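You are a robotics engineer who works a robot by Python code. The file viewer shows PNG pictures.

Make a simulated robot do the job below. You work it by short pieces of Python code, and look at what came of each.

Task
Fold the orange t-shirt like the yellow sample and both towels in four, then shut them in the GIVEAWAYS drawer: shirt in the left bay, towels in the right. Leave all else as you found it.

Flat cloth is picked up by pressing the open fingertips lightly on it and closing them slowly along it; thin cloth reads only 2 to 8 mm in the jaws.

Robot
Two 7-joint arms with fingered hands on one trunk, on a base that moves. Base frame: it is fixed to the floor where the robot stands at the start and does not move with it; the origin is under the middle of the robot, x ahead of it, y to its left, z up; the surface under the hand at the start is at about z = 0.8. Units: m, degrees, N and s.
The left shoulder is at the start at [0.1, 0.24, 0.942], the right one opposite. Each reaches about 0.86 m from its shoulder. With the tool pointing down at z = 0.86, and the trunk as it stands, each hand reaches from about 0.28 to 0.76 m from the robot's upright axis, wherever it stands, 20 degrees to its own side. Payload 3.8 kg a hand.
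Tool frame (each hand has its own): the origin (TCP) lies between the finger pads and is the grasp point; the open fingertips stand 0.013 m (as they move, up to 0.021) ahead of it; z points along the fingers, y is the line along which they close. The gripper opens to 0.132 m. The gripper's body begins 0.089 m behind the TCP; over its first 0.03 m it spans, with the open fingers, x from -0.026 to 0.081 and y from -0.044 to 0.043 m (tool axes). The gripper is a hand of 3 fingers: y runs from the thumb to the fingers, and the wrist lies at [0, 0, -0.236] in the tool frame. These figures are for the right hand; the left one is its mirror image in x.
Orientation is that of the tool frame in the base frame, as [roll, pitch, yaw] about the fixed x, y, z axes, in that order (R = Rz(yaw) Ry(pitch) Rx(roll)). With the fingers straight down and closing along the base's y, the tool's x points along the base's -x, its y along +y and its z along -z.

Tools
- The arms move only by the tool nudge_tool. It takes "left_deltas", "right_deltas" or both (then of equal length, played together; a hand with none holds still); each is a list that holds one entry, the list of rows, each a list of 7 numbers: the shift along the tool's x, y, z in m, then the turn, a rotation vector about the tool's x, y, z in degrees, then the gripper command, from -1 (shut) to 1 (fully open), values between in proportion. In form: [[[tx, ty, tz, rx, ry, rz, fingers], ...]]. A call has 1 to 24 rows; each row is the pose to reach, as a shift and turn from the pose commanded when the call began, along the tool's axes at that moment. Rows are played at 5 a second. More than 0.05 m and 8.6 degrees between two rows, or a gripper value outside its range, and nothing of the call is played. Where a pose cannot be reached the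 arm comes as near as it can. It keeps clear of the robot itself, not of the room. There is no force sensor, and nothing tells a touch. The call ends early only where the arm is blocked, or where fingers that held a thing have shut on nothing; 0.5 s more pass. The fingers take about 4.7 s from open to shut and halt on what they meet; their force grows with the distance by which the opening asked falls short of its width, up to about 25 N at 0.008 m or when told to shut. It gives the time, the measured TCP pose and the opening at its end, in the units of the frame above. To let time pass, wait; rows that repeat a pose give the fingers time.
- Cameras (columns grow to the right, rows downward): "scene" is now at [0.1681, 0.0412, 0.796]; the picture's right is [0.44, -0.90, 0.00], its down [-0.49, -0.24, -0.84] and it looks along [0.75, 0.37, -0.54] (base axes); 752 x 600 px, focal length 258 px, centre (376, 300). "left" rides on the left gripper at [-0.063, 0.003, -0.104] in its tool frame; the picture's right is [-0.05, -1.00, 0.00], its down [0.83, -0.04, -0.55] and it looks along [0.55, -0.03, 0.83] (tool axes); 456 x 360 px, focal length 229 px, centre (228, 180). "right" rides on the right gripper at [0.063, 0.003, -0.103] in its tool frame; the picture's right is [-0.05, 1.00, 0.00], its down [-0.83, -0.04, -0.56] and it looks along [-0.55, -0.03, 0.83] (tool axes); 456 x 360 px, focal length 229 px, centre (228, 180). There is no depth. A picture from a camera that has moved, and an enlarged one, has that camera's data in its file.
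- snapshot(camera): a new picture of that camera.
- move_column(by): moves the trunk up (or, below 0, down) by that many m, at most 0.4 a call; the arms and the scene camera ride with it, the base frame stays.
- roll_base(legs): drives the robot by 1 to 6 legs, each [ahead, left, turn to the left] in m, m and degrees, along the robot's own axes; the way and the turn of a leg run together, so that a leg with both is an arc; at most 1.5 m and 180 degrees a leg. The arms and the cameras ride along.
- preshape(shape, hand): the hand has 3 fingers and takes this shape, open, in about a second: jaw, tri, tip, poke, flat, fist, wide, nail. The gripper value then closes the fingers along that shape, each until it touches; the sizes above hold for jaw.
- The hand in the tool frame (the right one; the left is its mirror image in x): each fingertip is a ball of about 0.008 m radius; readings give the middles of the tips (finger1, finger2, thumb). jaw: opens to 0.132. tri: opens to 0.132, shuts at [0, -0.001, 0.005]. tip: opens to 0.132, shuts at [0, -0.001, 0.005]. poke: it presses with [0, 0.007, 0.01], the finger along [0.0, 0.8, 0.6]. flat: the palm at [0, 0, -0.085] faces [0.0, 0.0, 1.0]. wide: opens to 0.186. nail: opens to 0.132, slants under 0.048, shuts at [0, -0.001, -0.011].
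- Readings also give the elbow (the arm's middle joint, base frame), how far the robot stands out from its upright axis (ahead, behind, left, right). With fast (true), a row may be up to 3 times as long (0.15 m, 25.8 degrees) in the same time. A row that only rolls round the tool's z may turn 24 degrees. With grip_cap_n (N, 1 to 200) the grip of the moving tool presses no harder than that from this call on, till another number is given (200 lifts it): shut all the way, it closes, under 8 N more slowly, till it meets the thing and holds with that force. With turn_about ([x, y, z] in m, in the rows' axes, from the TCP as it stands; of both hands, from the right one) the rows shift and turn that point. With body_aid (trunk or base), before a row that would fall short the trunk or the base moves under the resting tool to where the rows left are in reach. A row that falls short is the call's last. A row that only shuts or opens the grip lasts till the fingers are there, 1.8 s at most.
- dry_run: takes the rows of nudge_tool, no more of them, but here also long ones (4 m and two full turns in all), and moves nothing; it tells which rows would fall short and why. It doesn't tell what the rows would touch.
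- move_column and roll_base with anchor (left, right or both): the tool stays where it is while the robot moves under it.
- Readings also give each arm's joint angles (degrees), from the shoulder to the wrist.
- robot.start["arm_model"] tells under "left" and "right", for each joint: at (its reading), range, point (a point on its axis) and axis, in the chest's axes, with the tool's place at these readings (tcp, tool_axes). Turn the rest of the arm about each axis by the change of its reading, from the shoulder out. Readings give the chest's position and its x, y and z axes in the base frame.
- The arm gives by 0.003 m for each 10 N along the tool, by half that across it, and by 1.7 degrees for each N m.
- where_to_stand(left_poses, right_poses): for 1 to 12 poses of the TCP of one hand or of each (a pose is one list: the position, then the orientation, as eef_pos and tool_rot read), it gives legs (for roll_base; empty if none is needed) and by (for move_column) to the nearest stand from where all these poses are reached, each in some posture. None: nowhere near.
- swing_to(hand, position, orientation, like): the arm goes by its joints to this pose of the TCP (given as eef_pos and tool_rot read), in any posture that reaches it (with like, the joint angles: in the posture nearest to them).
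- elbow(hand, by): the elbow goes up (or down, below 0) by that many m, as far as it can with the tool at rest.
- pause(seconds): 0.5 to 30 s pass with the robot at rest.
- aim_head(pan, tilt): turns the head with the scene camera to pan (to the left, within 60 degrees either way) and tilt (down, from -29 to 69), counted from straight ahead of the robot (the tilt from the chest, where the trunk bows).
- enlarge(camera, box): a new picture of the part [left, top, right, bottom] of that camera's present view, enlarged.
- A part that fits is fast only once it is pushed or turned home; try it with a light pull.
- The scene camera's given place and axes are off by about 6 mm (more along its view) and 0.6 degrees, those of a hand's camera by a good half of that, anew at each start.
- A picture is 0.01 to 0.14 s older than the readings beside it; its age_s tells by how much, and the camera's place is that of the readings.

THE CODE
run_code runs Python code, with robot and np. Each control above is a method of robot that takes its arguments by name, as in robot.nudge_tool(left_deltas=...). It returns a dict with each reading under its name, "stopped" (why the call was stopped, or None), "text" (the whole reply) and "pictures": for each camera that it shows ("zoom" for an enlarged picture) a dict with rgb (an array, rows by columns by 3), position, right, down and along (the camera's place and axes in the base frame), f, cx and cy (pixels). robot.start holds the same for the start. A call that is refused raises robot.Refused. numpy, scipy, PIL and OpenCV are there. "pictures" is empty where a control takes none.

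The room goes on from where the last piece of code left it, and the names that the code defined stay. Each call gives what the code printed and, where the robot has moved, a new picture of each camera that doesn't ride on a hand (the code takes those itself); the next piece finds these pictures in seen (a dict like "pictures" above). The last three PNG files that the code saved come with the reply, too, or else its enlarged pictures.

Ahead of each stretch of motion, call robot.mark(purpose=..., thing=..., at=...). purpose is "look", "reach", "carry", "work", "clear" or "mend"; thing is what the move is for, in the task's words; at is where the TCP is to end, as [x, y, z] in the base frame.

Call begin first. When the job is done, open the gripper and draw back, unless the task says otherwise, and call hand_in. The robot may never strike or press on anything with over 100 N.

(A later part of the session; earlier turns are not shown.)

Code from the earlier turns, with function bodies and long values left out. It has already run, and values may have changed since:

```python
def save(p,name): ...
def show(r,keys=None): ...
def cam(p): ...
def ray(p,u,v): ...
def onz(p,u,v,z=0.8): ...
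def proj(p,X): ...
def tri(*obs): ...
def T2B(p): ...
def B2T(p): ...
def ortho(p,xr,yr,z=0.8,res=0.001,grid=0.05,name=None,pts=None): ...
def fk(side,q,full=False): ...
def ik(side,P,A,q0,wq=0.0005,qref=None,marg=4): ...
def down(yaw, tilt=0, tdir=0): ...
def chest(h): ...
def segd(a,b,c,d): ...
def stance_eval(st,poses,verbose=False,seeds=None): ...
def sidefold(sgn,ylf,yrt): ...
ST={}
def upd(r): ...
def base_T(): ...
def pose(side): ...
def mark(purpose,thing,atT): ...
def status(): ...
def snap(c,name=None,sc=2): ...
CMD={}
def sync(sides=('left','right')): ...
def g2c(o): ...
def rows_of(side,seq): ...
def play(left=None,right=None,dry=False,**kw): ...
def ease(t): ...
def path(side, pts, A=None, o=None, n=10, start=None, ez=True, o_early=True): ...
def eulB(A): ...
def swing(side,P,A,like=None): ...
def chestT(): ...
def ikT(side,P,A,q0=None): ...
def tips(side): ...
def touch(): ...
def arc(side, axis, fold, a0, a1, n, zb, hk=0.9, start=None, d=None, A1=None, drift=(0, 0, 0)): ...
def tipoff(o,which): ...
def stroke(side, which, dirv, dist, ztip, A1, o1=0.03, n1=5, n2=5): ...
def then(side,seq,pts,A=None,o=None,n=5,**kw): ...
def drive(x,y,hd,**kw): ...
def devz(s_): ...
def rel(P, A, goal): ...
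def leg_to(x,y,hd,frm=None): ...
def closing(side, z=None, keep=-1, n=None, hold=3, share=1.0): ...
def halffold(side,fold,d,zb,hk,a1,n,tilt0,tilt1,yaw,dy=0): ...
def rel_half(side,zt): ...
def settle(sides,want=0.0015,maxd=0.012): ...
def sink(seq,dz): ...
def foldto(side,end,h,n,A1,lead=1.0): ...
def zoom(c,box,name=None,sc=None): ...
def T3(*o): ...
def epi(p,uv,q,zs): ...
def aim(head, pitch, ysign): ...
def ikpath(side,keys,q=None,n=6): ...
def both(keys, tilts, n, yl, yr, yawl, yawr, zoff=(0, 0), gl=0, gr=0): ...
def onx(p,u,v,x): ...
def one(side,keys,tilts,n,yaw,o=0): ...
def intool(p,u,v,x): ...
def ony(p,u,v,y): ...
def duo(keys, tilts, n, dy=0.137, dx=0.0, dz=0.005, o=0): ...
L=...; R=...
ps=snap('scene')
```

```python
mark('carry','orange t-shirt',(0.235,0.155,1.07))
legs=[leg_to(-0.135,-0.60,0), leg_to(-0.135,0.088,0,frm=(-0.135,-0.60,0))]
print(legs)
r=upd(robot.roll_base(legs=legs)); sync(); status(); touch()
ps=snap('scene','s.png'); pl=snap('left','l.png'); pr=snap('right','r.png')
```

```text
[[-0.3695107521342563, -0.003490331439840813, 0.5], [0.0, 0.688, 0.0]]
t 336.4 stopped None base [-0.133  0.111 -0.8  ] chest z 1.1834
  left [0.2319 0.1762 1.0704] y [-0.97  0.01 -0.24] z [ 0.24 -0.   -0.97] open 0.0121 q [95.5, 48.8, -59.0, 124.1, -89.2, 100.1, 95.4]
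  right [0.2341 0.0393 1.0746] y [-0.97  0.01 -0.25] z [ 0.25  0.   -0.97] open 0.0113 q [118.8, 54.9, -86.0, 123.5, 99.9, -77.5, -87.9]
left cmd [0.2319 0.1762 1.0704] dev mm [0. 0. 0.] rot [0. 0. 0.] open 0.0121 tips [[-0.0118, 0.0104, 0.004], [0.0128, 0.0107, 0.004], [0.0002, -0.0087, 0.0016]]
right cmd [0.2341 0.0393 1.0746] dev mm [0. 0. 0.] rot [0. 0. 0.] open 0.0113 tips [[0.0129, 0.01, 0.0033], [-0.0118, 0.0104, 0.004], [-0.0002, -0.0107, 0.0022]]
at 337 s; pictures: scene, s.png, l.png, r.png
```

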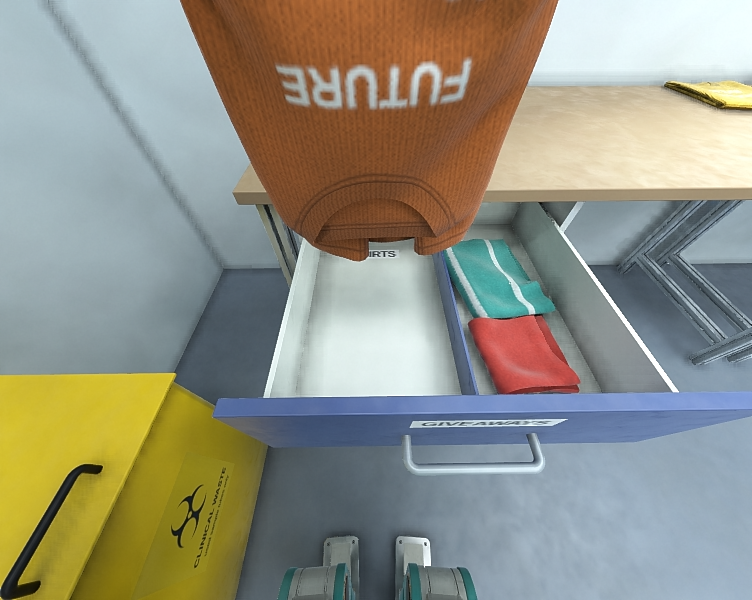

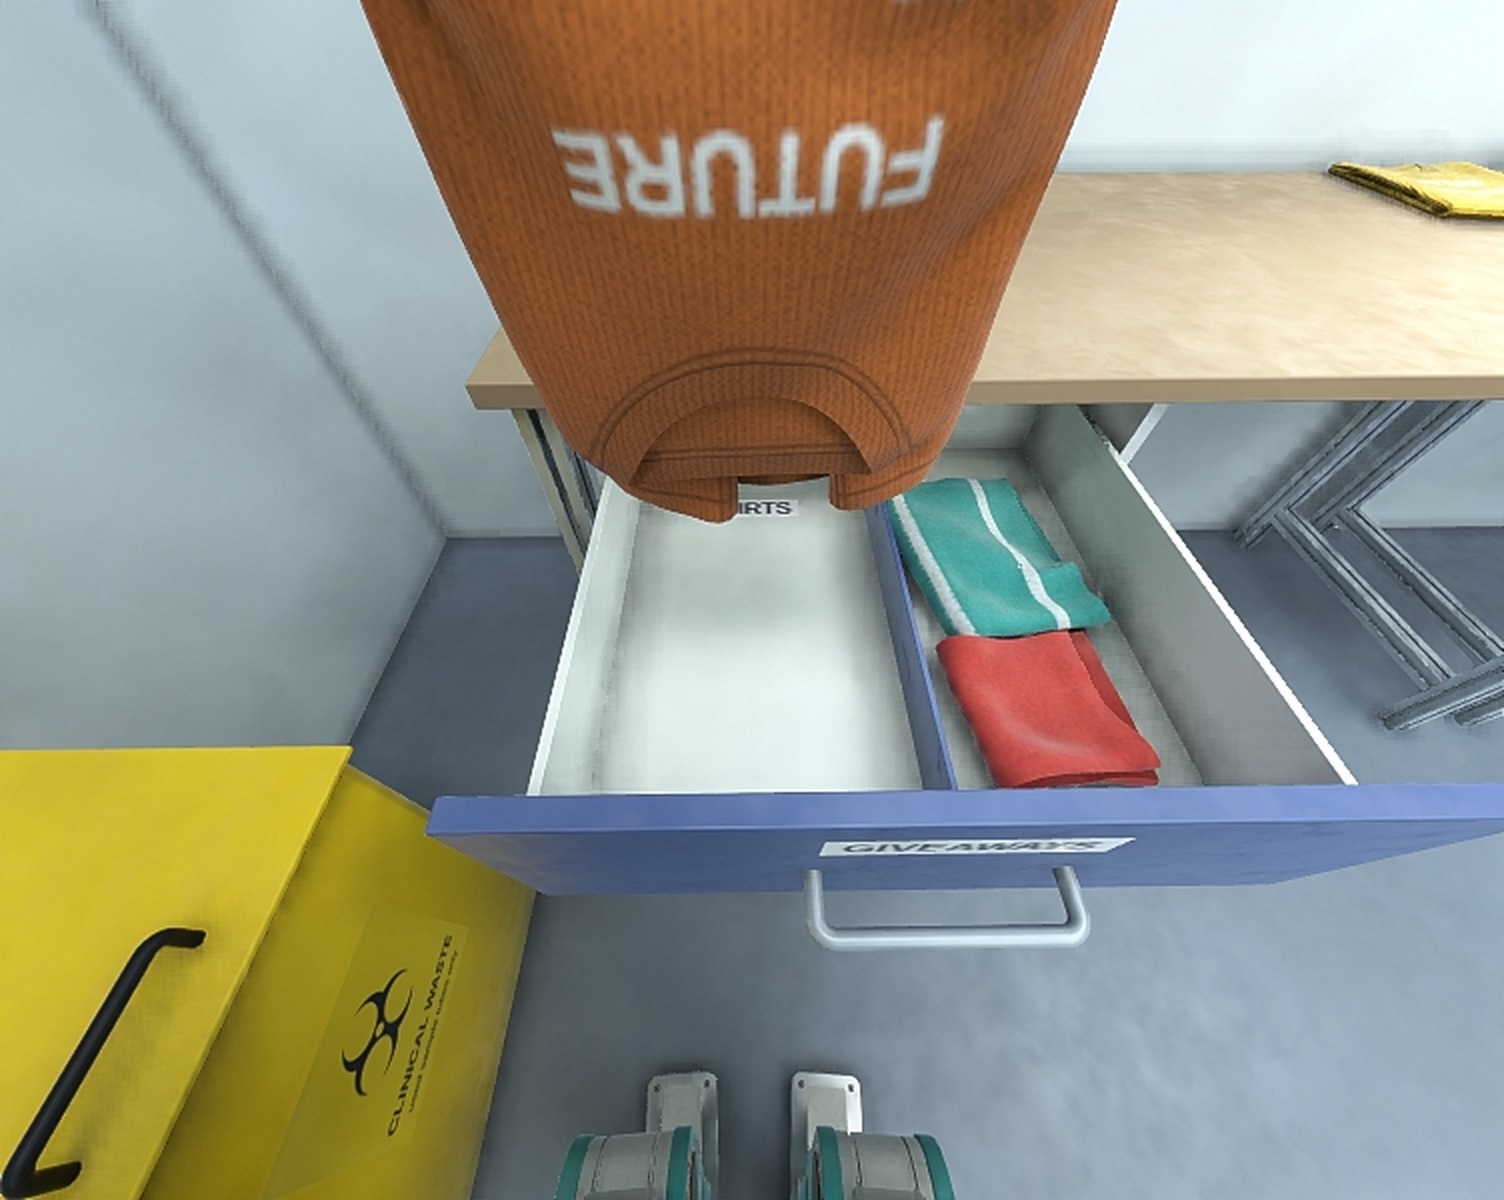

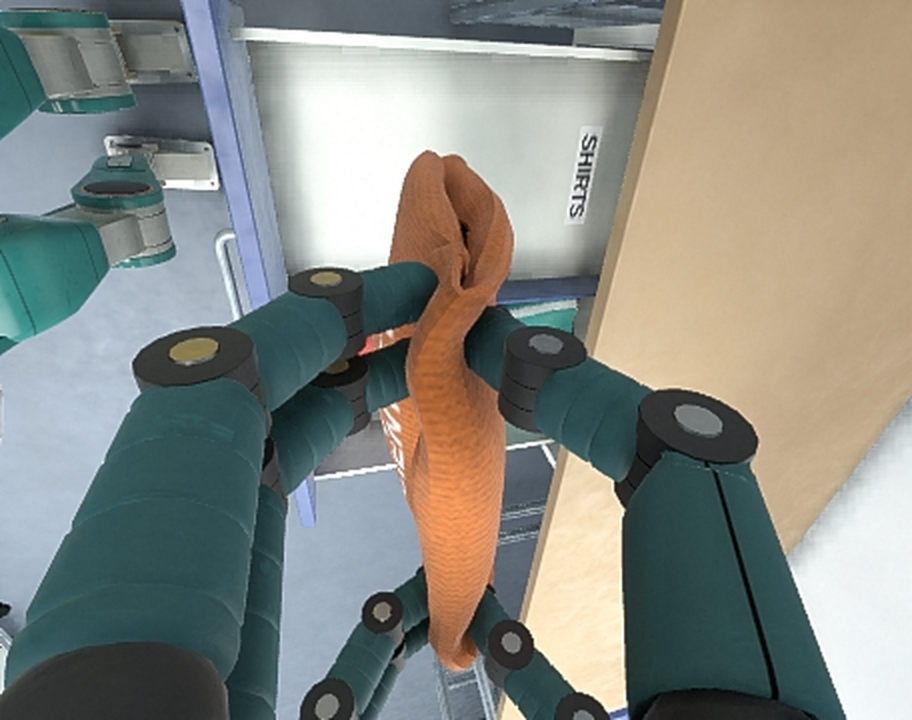

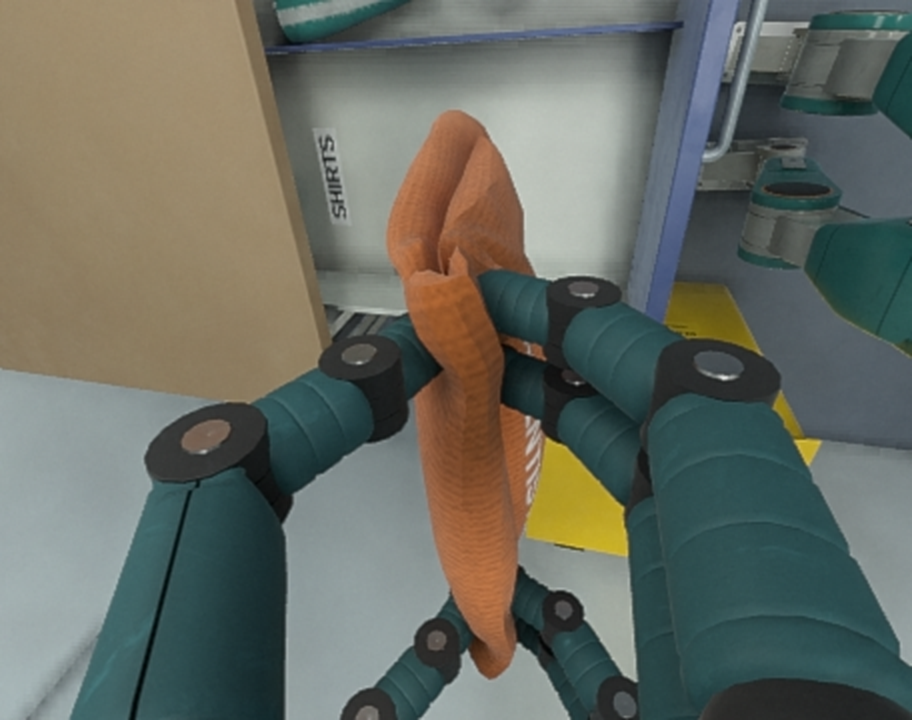

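```python
def oz(p,u,v,z): return np.round(B2T(onz(p,u/2,v/2,z)),3)
print('left wall top inner L cam',oz(pl,260,42,0.712),oz(pl,640,60,0.712),' scene',oz(ps,541,790,0.712),oz(ps,612,490,0.712))
print('left wall foot scene',oz(ps,595,790,0.605),oz(ps,640,510,0.605))
print('divider top R cam',oz(pr,280,50,0.667),oz(pr,675,25,0.667),' scene',oz(ps,955,785,0.667),oz(ps,888,510,0.667))
print('divider foot scene',oz(ps,922,785,0.605),oz(ps,866,515,0.605),'L cam',oz(pl,520,281,0.605),oz(pl,590,277,0.605))
print('front panel top inner L',oz(pl,212,10,0.765),oz(pl,268,290,0.765),'R',oz(pr,712,5,0.765),oz(pr,648,290,0.765),'scene',oz(ps,600,795,0.765),oz(ps,1000,790,0.765))
print('table edge L',oz(pl,682,5,0.8),oz(pl,600,340,0.8),'R',oz(pr,240,10,0.8),oz(pr,315,320,0.8),'scene',oz(ps,480,386,0.8),oz(ps,1100,379,0.8))
print('table under L',oz(pl,665,5,0.77),'R',oz(pr,255,10,0.77))
print('label',T3((pl,584/2,175/2),(pr,331/2,176/2)))
```

```text
left wall top inner L cam [0.16  0.242 0.712] [0.496 0.242 0.712]  scene [0.156 0.236 0.712] [0.435 0.235 0.712]
left wall foot scene [0.191 0.235 0.605] [0.526 0.238 0.605]
divider top R cam [ 0.52  -0.037  0.667] [ 0.144 -0.032  0.667]  scene [ 0.17  -0.035  0.667] [ 0.453 -0.038  0.667]
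divider foot scene [ 0.191 -0.032  0.605] [ 0.513 -0.035  0.605] L cam [ 0.449 -0.026  0.605] [ 0.56  -0.028  0.605]
front panel top inner L [0.138 0.258 0.765] [0.138 0.057 0.765] R [ 0.135 -0.04   0.765] [0.141 0.165 0.765] scene [0.136 0.185 0.765] [ 0.136 -0.018  0.765]
table edge L [0.464 0.276 0.8  ] [ 0.466 -0.01   0.8  ] R [ 0.463 -0.06   0.8  ] [0.469 0.202 0.8  ] scene [0.464 0.332 0.8  ] [ 0.468 -0.194  0.8  ]
table under L [0.47  0.278 0.77 ] R [ 0.47  -0.062  0.77 ]
label (array([0.545, 0.108, 0.565]), [[np.float64(1.1), np.float64(0.1)], [np.float64(1.0), np.float64(-0.1)]])
at 337 s; pictures: none, as the robot has not moved
```

```python
for u,v in [(362,2),(450,200),(560,430),(1116,2),(1030,220),(950,440),(725,522),(850,510)]:
    print((u,v),np.round(onx(ps,u/2,v/2,0.232),3))
print(np.round(B2T(ps['position']),3))
L,R=duo([(0.205,0.096,0.95),(0.205,0.092,0.86),(0.232,0.092,0.81),(0.275,0.092,0.762)],[14,12,8,8,8],16,dx=0.003,dz=0.004)
r=play(L,R,dry=True)
```

```text
(362, 2) [0.232 0.195 1.022]
(450, 200) [0.232 0.192 0.986]
(560, 430) [0.232 0.182 0.912]
(1116, 2) [0.232 0.023 1.022]
(1030, 220) [0.232 0.025 0.981]
(950, 440) [0.232 0.026 0.906]
(725, 522) [0.232 0.119 0.861]
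(850, 510) [0.232 0.061 0.868]
[0.052 0.109 1.031]
every row is in reach
left fingertips at the last pose, as now bent (base frame): [[0.168, 0.268, 0.757], [0.178, 0.246, 0.757], [0.191, 0.265, 0.762]]
right fingertips at the last pose, as now bent (base frame): [[0.239, 0.123, 0.761], [0.228, 0.144, 0.761], [0.253, 0.143, 0.766]]
at 337 s; pictures: scene
```

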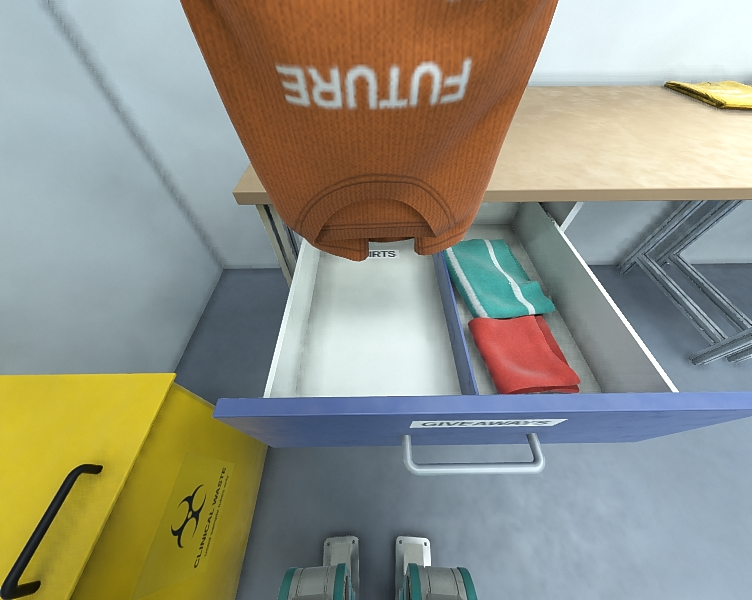

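```python
L,R=duo([(0.198,0.094,0.94),(0.188,0.090,0.858),(0.208,0.089,0.826),(0.25,0.089,0.796),(0.295,0.089,0.757)],[14,12,8,6,5,4],22,dx=0.002,dz=0.004)
r=robot.dry_run(left_deltas=[rows_of('left',L)],right_deltas=[rows_of('right',R)]); print(r['text'][:60])
if 'short' not in r['text']:
    mark('carry','orange t-shirt',(0.40,0.157,0.635))
    r=play(L,R); status(); touch()
    ps=snap('scene','s.png'); pl=snap('left','l.png'); pr=snap('right','r.png')
```

```text
every row is in reach
left fingertips at the last pose, as n
t 342.2 stopped None base [-0.133  0.111 -0.8  ] chest z 1.183
  left [0.2953 0.1579 0.757 ] y [-1.    0.   -0.07] z [ 0.07  0.   -1.  ] open 0.0113 q [71.0, 32.3, -81.1, 91.7, -115.0, 75.0, 77.6]
  right [0.2965 0.0207 0.7613] y [-1.   -0.   -0.07] z [ 0.07 -0.   -1.  ] open 0.0109 q [87.3, 36.7, -103.7, 94.4, 78.4, -56.7, -100.4]
left cmd [0.295  0.1575 0.757 ] dev mm [ 0.3  0.4 -0. ] rot [ 0.2 -0.3 -0.1] open 0.0113 tips [[-0.0127, 0.0119, 0.0042], [0.0128, 0.0107, 0.004], [-0.0003, -0.0094, 0.0008]]
right cmd [0.297  0.0205 0.761 ] dev mm [-0.5  0.2  0.3] rot [-0.2  0.1  0.1] open 0.0109 tips [[0.0122, 0.0113, 0.0048], [-0.0118, 0.0104, 0.004], [-0.0007, -0.0103, 0.002]]
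at 342 s; pictures: scene, s.png, l.png, r.png
```

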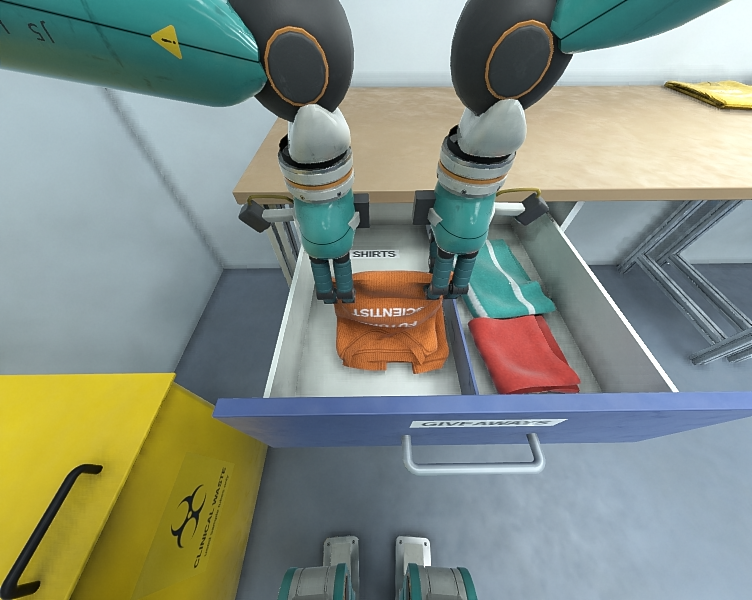

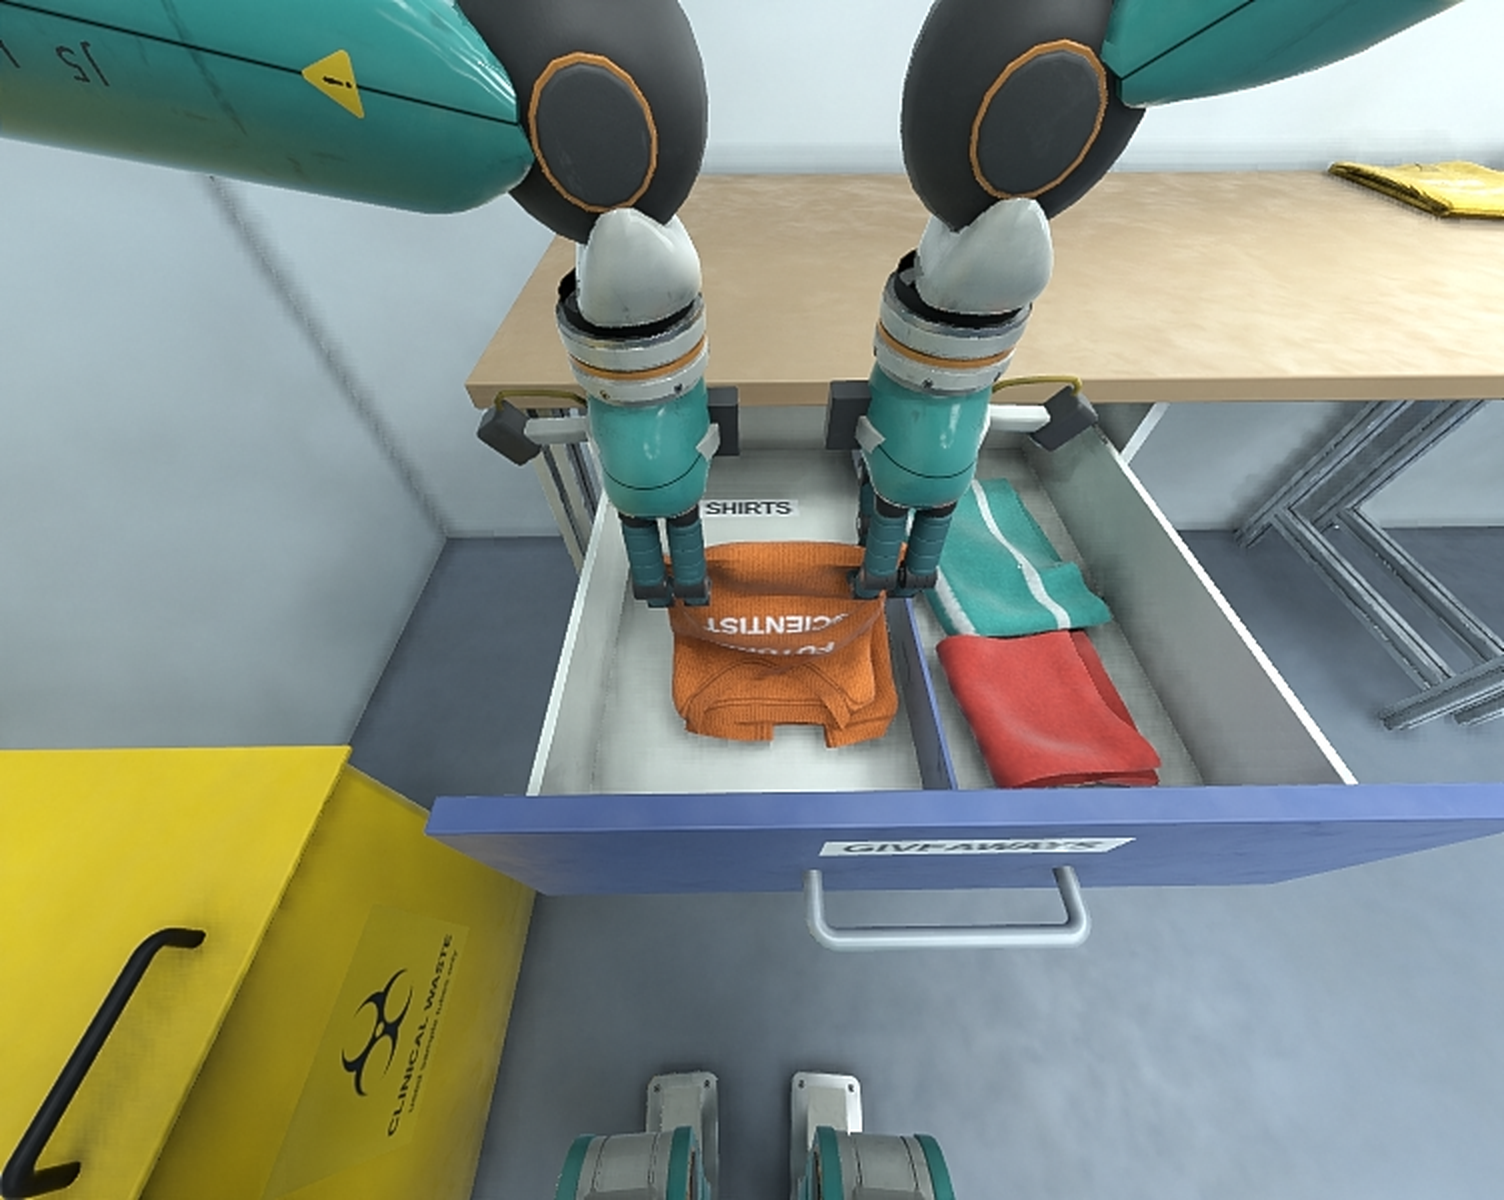

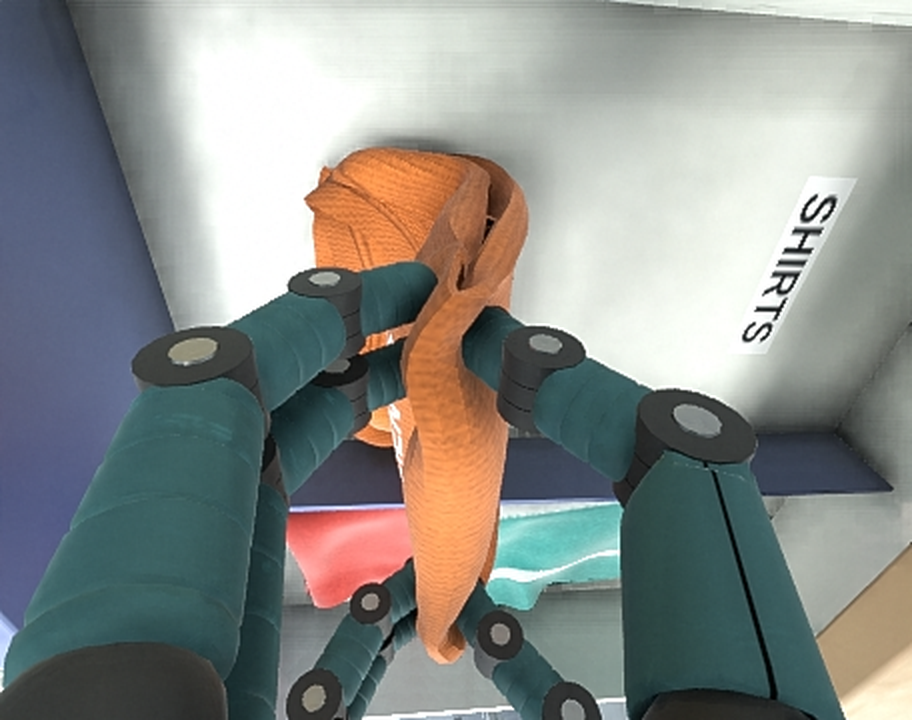

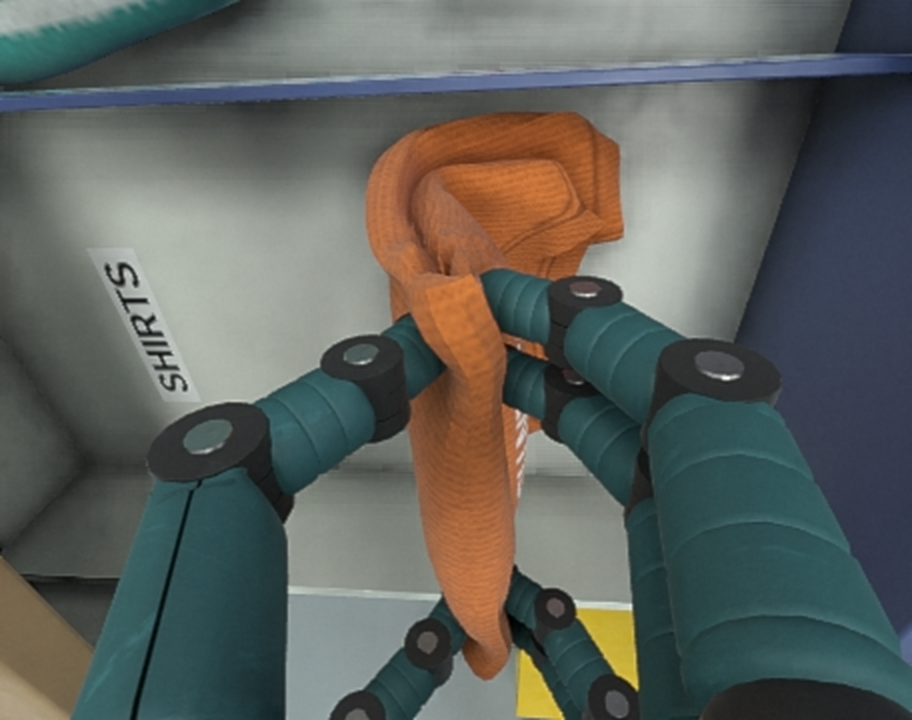

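```python
print('end R',oz(pr,620,150,0.61),oz(pr,622,237,0.61),'side',oz(pr,540,112,0.615),' scene',oz(ps,730,741,0.608),oz(ps,850,745,0.608),oz(ps,672,690,0.615),oz(ps,897,700,0.615))
print('collar tips',T3((pl,305/2,200/2),(ps,684/2,722/2)),T3((pr,598/2,218/2),(ps,843/2,729/2)))
print('flap corner',T3((pr,622/2,237/2),(ps,829/2,748/2)))
print('label corners',T3((pl,809/2,177/2),(pr,199/2,401/2)),T3((pl,765/2,354/2),(pr,88/2,249/2)),T3((pl,765/2,354/2),(pr,88/2,249/2),(ps,797/2,499/2)))
print('left cam outer',np.round(onx(ps,477/2,433/2,0.278),3),np.round(onx(ps,477/2,433/2,0.30),3),'low',np.round(onx(ps,520/2,465/2,0.275),3))
# thumb / finger outline in the tool frame from the hand camera
def intool(p,side,u,v,x):
    P,A=pose(side); o,d=ray(p,u/2,v/2); o=A.T@(B2T(o)-P); d=A.T@B2T(d); return np.round(o+d*(x-o[0])/d[0],3)
for nm,u,v in [('th dip',545,343),('th pip',699,420),('th pip outer',757,440),('th prox outer',830,715),('f dip',325,278),('f dip outer',290,280),('f pip',193,350),('f pip outer',134,362),('f prox',5,670)]:
    print(nm,intool(pl,'left',u,v,-0.009 if nm[0]=='t' else -0.021))
```

```text
end R [0.224 0.001 0.61 ] [0.217 0.046 0.61 ] side [ 0.265 -0.018  0.615]  scene [0.229 0.125 0.608] [0.224 0.023 0.608] [0.275 0.178 0.615] [ 0.263 -0.023  0.615]
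collar tips (array([0.233, 0.162, 0.638]), [[np.float64(0.2), np.float64(0.3)], [np.float64(-0.2), np.float64(0.1)]]) (array([0.233, 0.03 , 0.622]), [[np.float64(0.6), np.float64(-0.7)], [np.float64(-0.4), np.float64(-0.3)]])
flap corner (array([0.219, 0.043, 0.617]), [[np.float64(0.3), np.float64(-0.4)], [np.float64(-0.2), np.float64(-0.2)]])
label corners (array([0.517, 0.172, 0.595]), [[np.float64(3.0), np.float64(0.5)], [np.float64(2.1), np.float64(-0.8)]]) (array([0.545, 0.048, 0.595]), [[np.float64(2.1), np.float64(0.8)], [np.float64(2.6), np.float64(-0.6)]]) (array([0.545, 0.047, 0.598]), [[np.float64(3.2), np.float64(2.1)], [np.float64(0.6), np.float64(-0.5)], [np.float64(-0.6), np.float64(1.6)]])
left cam outer [0.278 0.243 0.88 ] [0.3   0.256 0.865] low [0.275 0.227 0.862]
th dip [-0.009 -0.02  -0.013]
th pip [-0.009 -0.045 -0.039]
th pip outer [-0.009 -0.053 -0.044]
th prox outer [-0.009 -0.038 -0.085]
f dip [-0.021  0.031 -0.01 ]
f dip outer [-0.021  0.038 -0.011]
f pip [-0.021  0.045 -0.04 ]
f pip outer [-0.021  0.052 -0.044]
f prox [-0.021  0.038 -0.087]
at 342 s; pictures: none, as the robot has not moved
```

```python
L,R=duo([(0.345,0.090,0.712),(0.39,0.090,0.668),(0.42,0.090,0.638)],[4,5,8,12],12,dx=0.002,dz=0.004)
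r=robot.dry_run(left_deltas=[rows_of('left',L)],right_deltas=[rows_of('right',R)]); print(r['text'][:60])
if 'short' not in r['text']:
    mark('carry','orange t-shirt',(0.42,0.158,0.638))
    r=play(L,R); status(); touch()
    ps=snap('scene'); z=zoom('scene',[270,200,510,400],'z.png'); pl=snap('left','l.png'); pr=snap('right','r.png')
```

```text
every row is in reach
left fingertips at the last pose, as n
t 345.3 stopped None base [-0.133  0.111 -0.8  ] chest z 1.1837
  left [0.4196 0.159  0.6387] y [-0.98  0.   -0.21] z [ 0.21 -0.   -0.98] open 0.0113 q [66.6, 9.9, -81.6, 36.6, -115.2, 52.7, 49.1]
  right [0.4214 0.0224 0.6422] y [-0.98 -0.   -0.21] z [ 0.21  0.   -0.98] open 0.0105 q [72.9, 14.5, -101.0, 41.2, 82.8, -45.2, -130.1]
left cmd [0.42   0.1585 0.638 ] dev mm [-0.4  0.5  0.7] rot [-0.2 -0.2 -0.1] open 0.0113 tips [[-0.0124, 0.0105, 0.0036], [0.0128, 0.0107, 0.004], [0.0003, -0.0094, 0.0018]]
right cmd [0.422  0.0215 0.642 ] dev mm [-0.6  0.9  0.2] rot [ 0.  -0.1  0.2] open 0.0105 tips [[0.0122, 0.0113, 0.0048], [-0.0118, 0.0104, 0.004], [-0.0007, -0.0103, 0.002]]
at 348 s; pictures: scene, z.png, l.png, r.png
```

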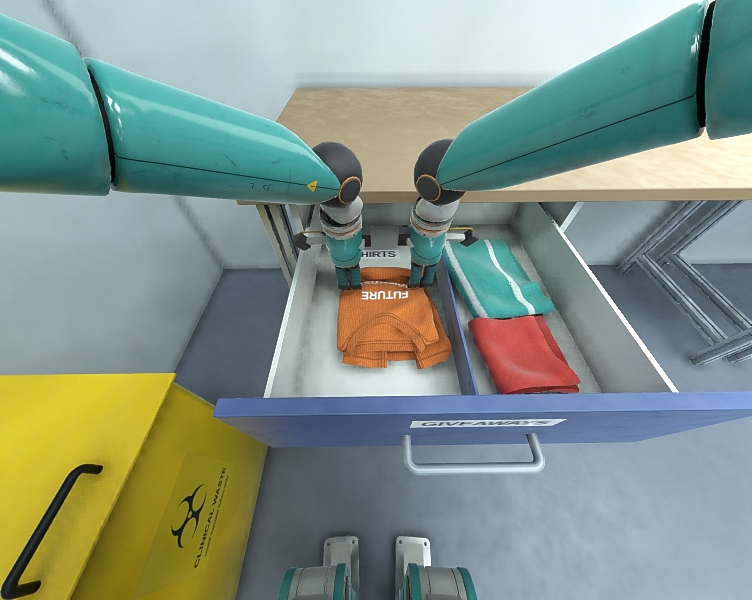

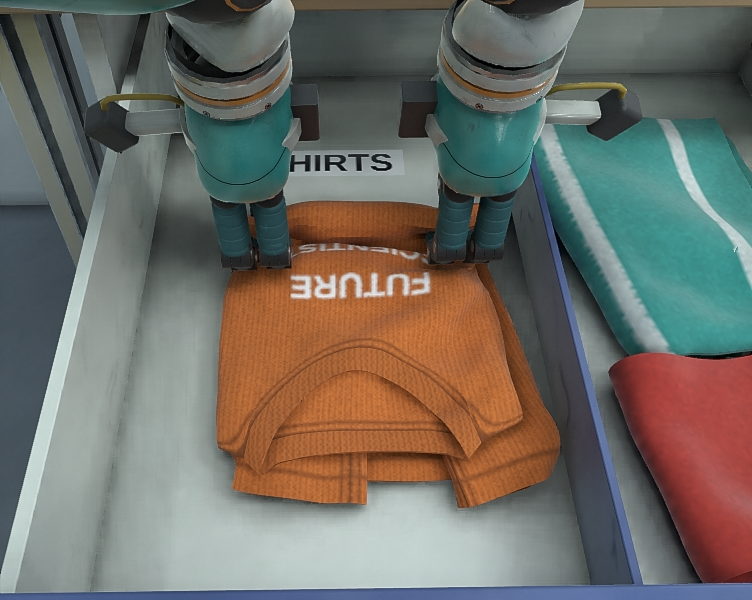

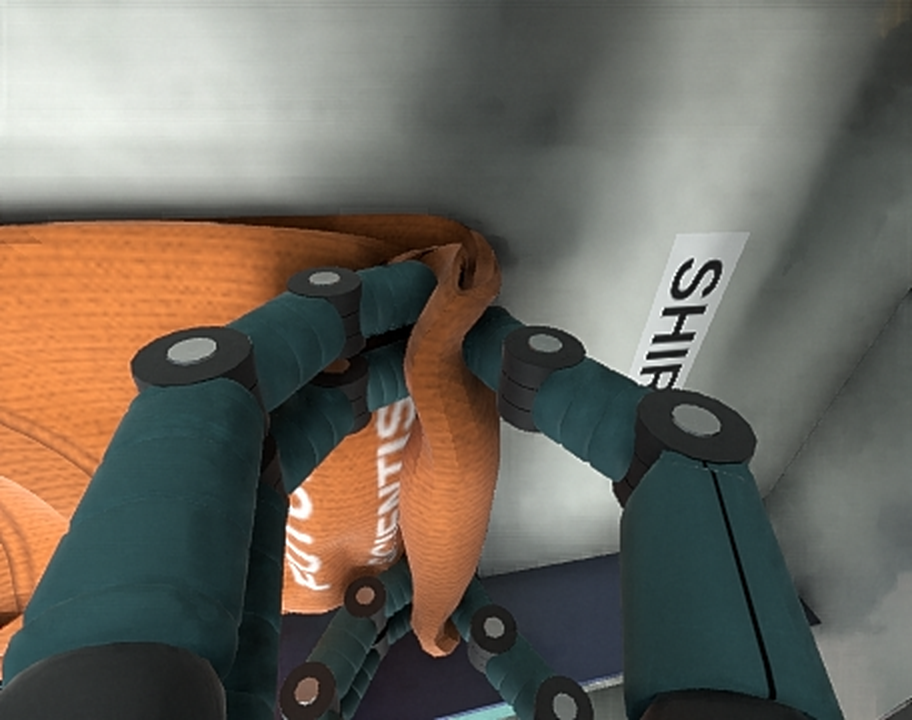

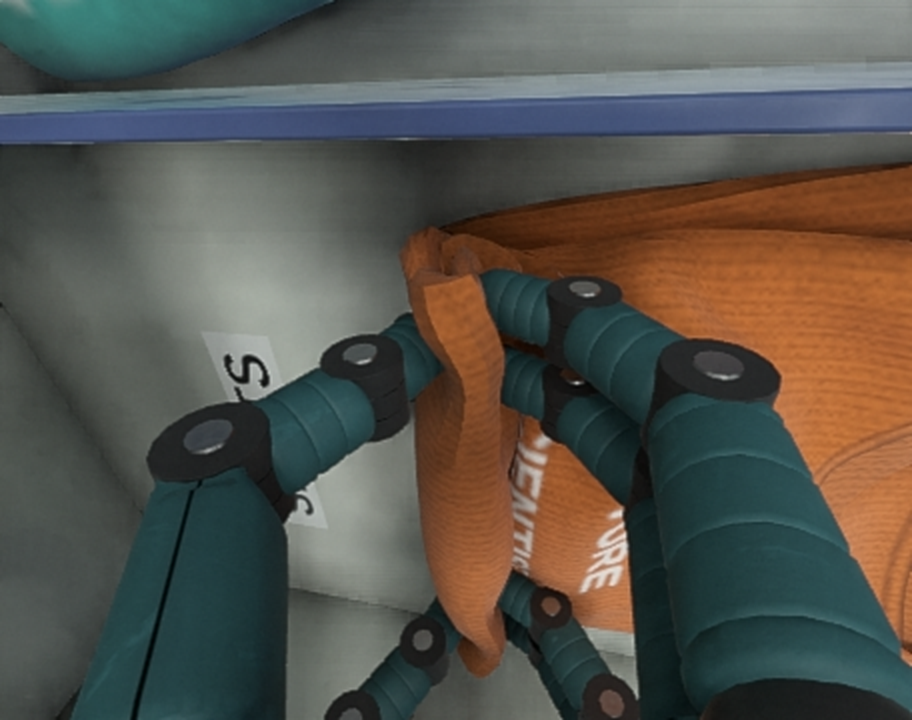

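```python
A1=down(180,37,0)
seqs={}
for s_,zt in (('left',0.636),('right',0.640)):
    q=stroke(s_,+1,[1,0,0],0.036,zt,A1,o1=0.032,n1=5,n2=4)
    P=q[-1][0]
    q=then(s_,q,[P+[-0.012,0,0.028],P+[-0.06,0,0.085],P+[-0.13,0,0.17]],down(180,32,0),0.032,n=9)
    seqs[s_]=q
def clear(P,A,o):
    out=[(-0.008-o/2-0.008,0.005),(-0.028-o*0.35,-0.013),(-0.053-o*0.2,-0.044),(-0.045,-0.085),(-0.045,-0.14),(-0.04,-0.19),(-0.055,-0.236)]
    pts=[P+A@np.array([0,y,z]) for y,z in out]; m=1
    for a,b in zip(pts,pts[1:]):
        for t in np.linspace(0,1,12):
            p=a+(b-a)*t; dx=max(0.464-p[0],0); dz=max(0.768-p[2],p[2]-0.8,0); m=min(m,np.hypot(dx,dz))
    return round(m,3)
print([(np.round(P[[0,2]],3).tolist(),clear(P,A,o)) for P,A,o in seqs['right']])
r=robot.dry_run(left_deltas=[rows_of('left',seqs['left'])],right_deltas=[rows_of('right',seqs['right'])]); print(r['text'][:300])
```

```text
[([0.424, 0.645], np.float64(0.031)), ([0.426, 0.648], np.float64(0.038)), ([0.428, 0.651], np.float64(0.042)), ([0.429, 0.655], np.float64(0.043)), ([0.431, 0.658], np.float64(0.039)), ([0.44, 0.658], np.float64(0.034)), ([0.449, 0.658], np.float64(0.029)), ([0.458, 0.658], np.float64(0.024)), ([0.467, 0.658], np.float64(0.018)), ([0.463, 0.671], np.float64(0.011)), ([0.453, 0.69], np.float64(0.001)), ([0.437, 0.711], np.float64(0.003)), ([0.416, 0.733], np.float64(0.023)), ([0.396, 0.758], np.float64(0.039)), ([0.376, 0.781], np.float64(0.058)), ([0.359, 0.802], np.float64(0.077)), ([0.346, 0.818], np.float64(0.094)), ([0.337, 0.828], np.float64(0.105))]
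every row is in reach
left fingertips at the last pose, as now bent (base frame): [[0.227, 0.292, 0.816], [0.237, 0.27, 0.816], [0.246, 0.288, 0.828]]
right fingertips at the last pose, as now bent (base frame): [[0.296, 0.147, 0.819], [0.286, 0.169, 0.819], [0.306, 0.165, 0.832]]
at 349 s; pictures: scene
```

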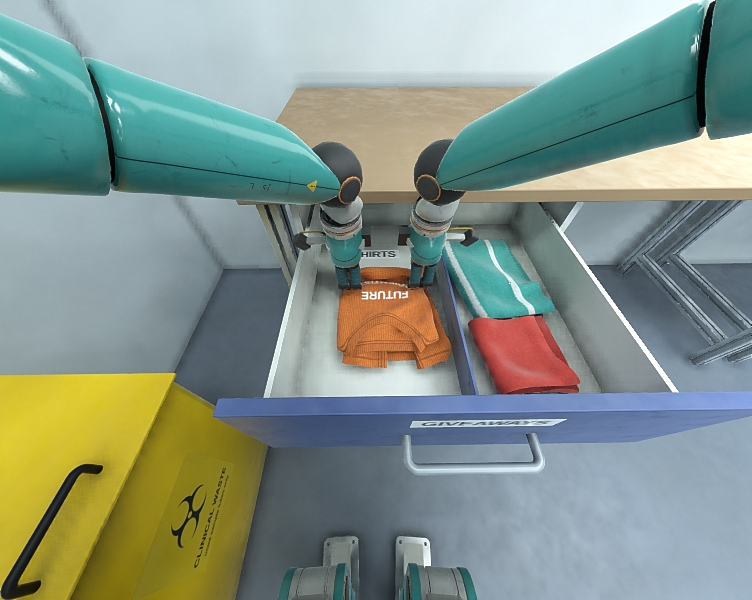

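```python
A1=down(180,38,0)
seqs={}
for s_,zt in (('left',0.636),('right',0.640)):
    q=stroke(s_,+1,[1,0,0],0.035,zt,A1,o1=0.032,n1=5,n2=4)
    P=q[-1][0]
    q=then(s_,q,[P+[-0.016,0,0.016],P+[-0.055,0,0.045],P+[-0.095,0,0.095],P+[-0.135,0,0.165]],down(180,34,0),0.032,n=10)
    seqs[s_]=q
cl=[clear(P,A,o) for P,A,o in seqs['right']]; print(cl)
r=robot.dry_run(left_deltas=[rows_of('left',seqs['left'])],right_deltas=[rows_of('right',seqs['right'])]); print(r['text'][:30])
if min(cl)>0.014 and 'short' not in r['text']:
    mark('clear','orange t-shirt',seqs['left'][-1][0])
    r=play(seqs['left'],seqs['right']); status(); touch()
    ps=snap('scene'); z=zoom('scene',[270,200,510,400],'z.png'); pl=snap('left','l.png'); pr=snap('right','r.png')
```

```text
[np.float64(0.031), np.float64(0.039), np.float64(0.043), np.float64(0.043), np.float64(0.039), np.float64(0.034), np.float64(0.03), np.float64(0.025), np.float64(0.02), np.float64(0.017), np.float64(0.014), np.float64(0.018), np.float64(0.036), np.float64(0.052), np.float64(0.065), np.float64(0.079), np.float64(0.091), np.float64(0.102), np.float64(0.11)]
every row is in reach
left fin
at 349 s; pictures: scene
```

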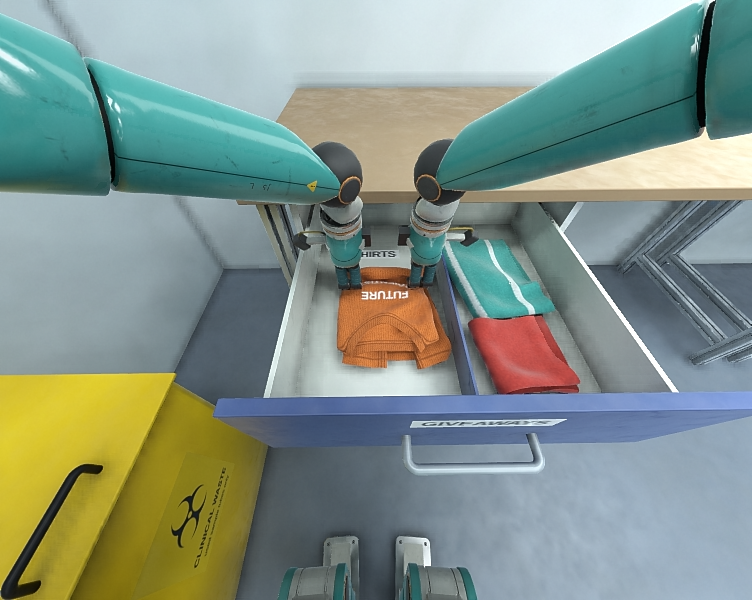

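```python
mark('clear','orange t-shirt',seqs['left'][-1][0])
r=play(seqs['left'],seqs['right']); status(); touch()
ps=snap('scene'); z=zoom('scene',[270,200,510,400],'z.png'); pl=snap('left','l.png'); pr=snap('right','r.png')
```

```text
t 353.2 stopped None base [-0.133  0.111 -0.8  ] chest z 1.1835
  left [0.3291 0.1589 0.82  ] y [-0.83  0.   -0.56] z [ 0.56 -0.   -0.83] open 0.0324 q [73.5, 36.6, -86.3, 110.9, -146.9, 80.7, 99.7]
  right [0.3311 0.022  0.824 ] y [-0.83 -0.   -0.56] z [ 0.56 -0.   -0.83] open 0.0324 q [91.9, 39.8, -108.4, 113.9, 37.6, -66.0, -65.5]
left cmd [0.329  0.1585 0.8197] dev mm [0.1 0.4 0.3] rot [ 0.1  0.1 -0.2] open 0.0324 tips [[-0.0117, 0.0239, 0.0049], [0.0116, 0.0237, 0.0043], [0.0004, -0.0251, 0.0038]]
right cmd [0.331  0.0215 0.8237] dev mm [0.  0.5 0.3] rot [-0.2 -0.1  0.1] open 0.0324 tips [[0.0125, 0.0235, 0.0054], [-0.0119, 0.0234, 0.0048], [0.0003, -0.0246, 0.0039]]
at 353 s; pictures: scene, z.png, l.png, r.png
```

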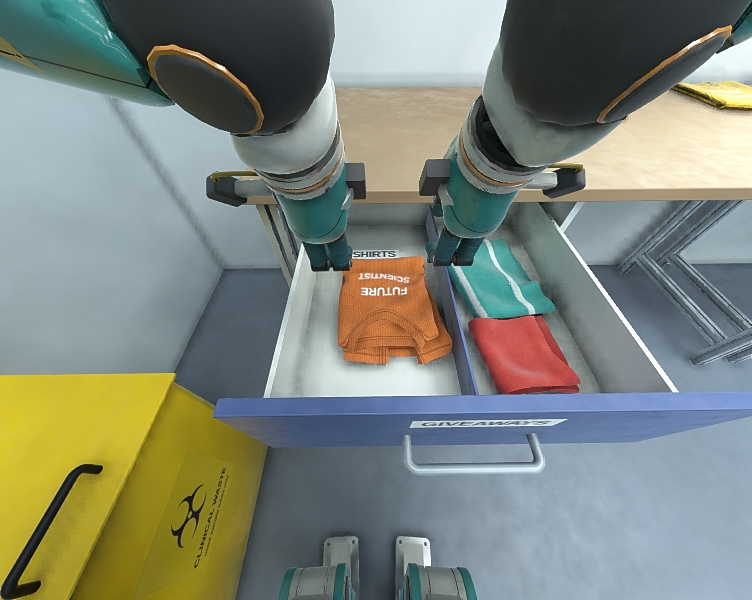

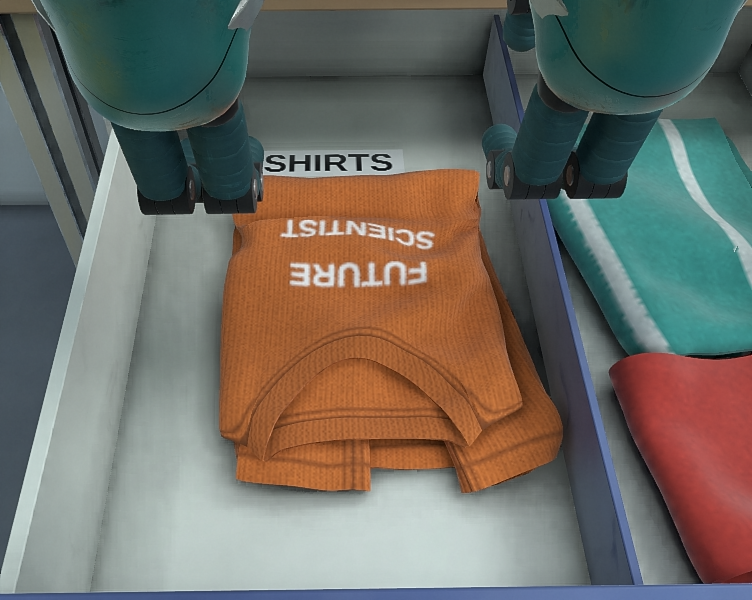

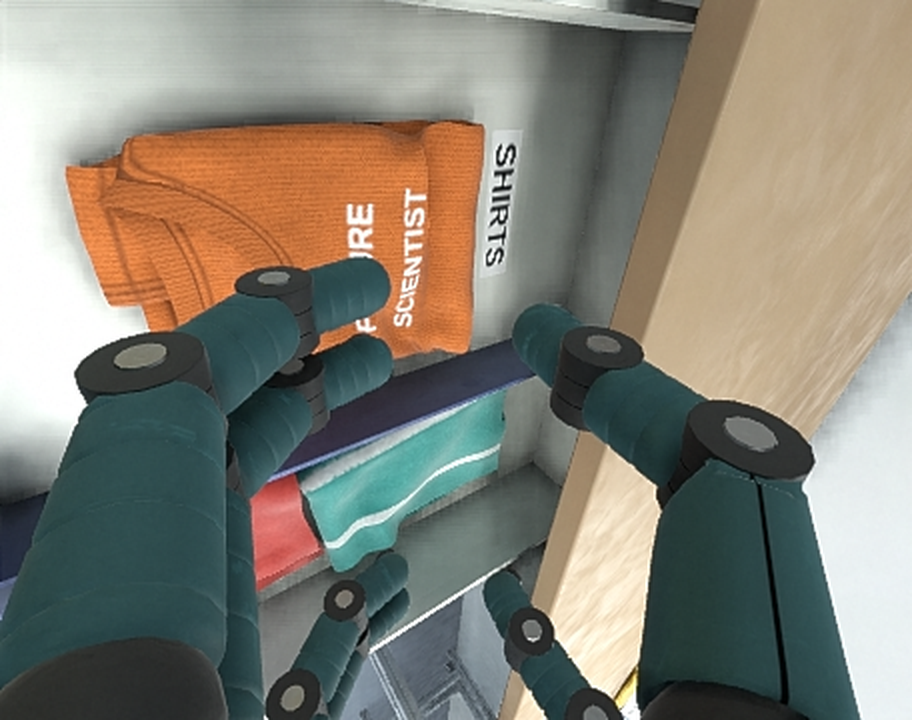

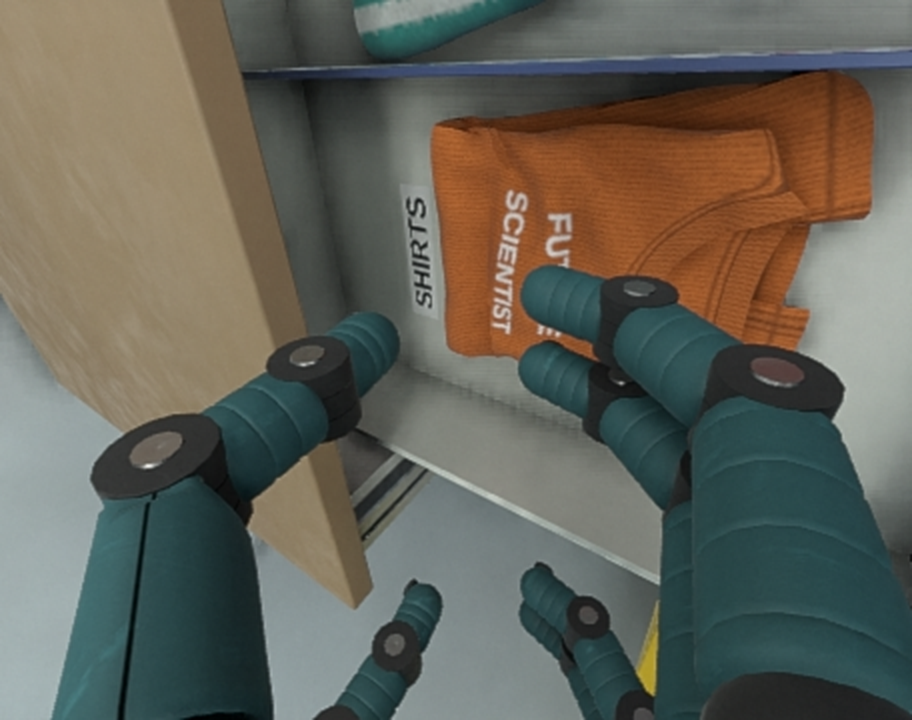

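```python
z2=zoom('scene',[310,210,610,420],'z2.png')
ortho(z2,(0.13,0.62),(-0.32,0.26),z=0.618,res=0.0006,name='o.png')
z3=zoom('scene',[430,225,600,405],'z3.png',sc=2)
```

```text
at 353 s; pictures: z2.png, o.png, z3.png
```

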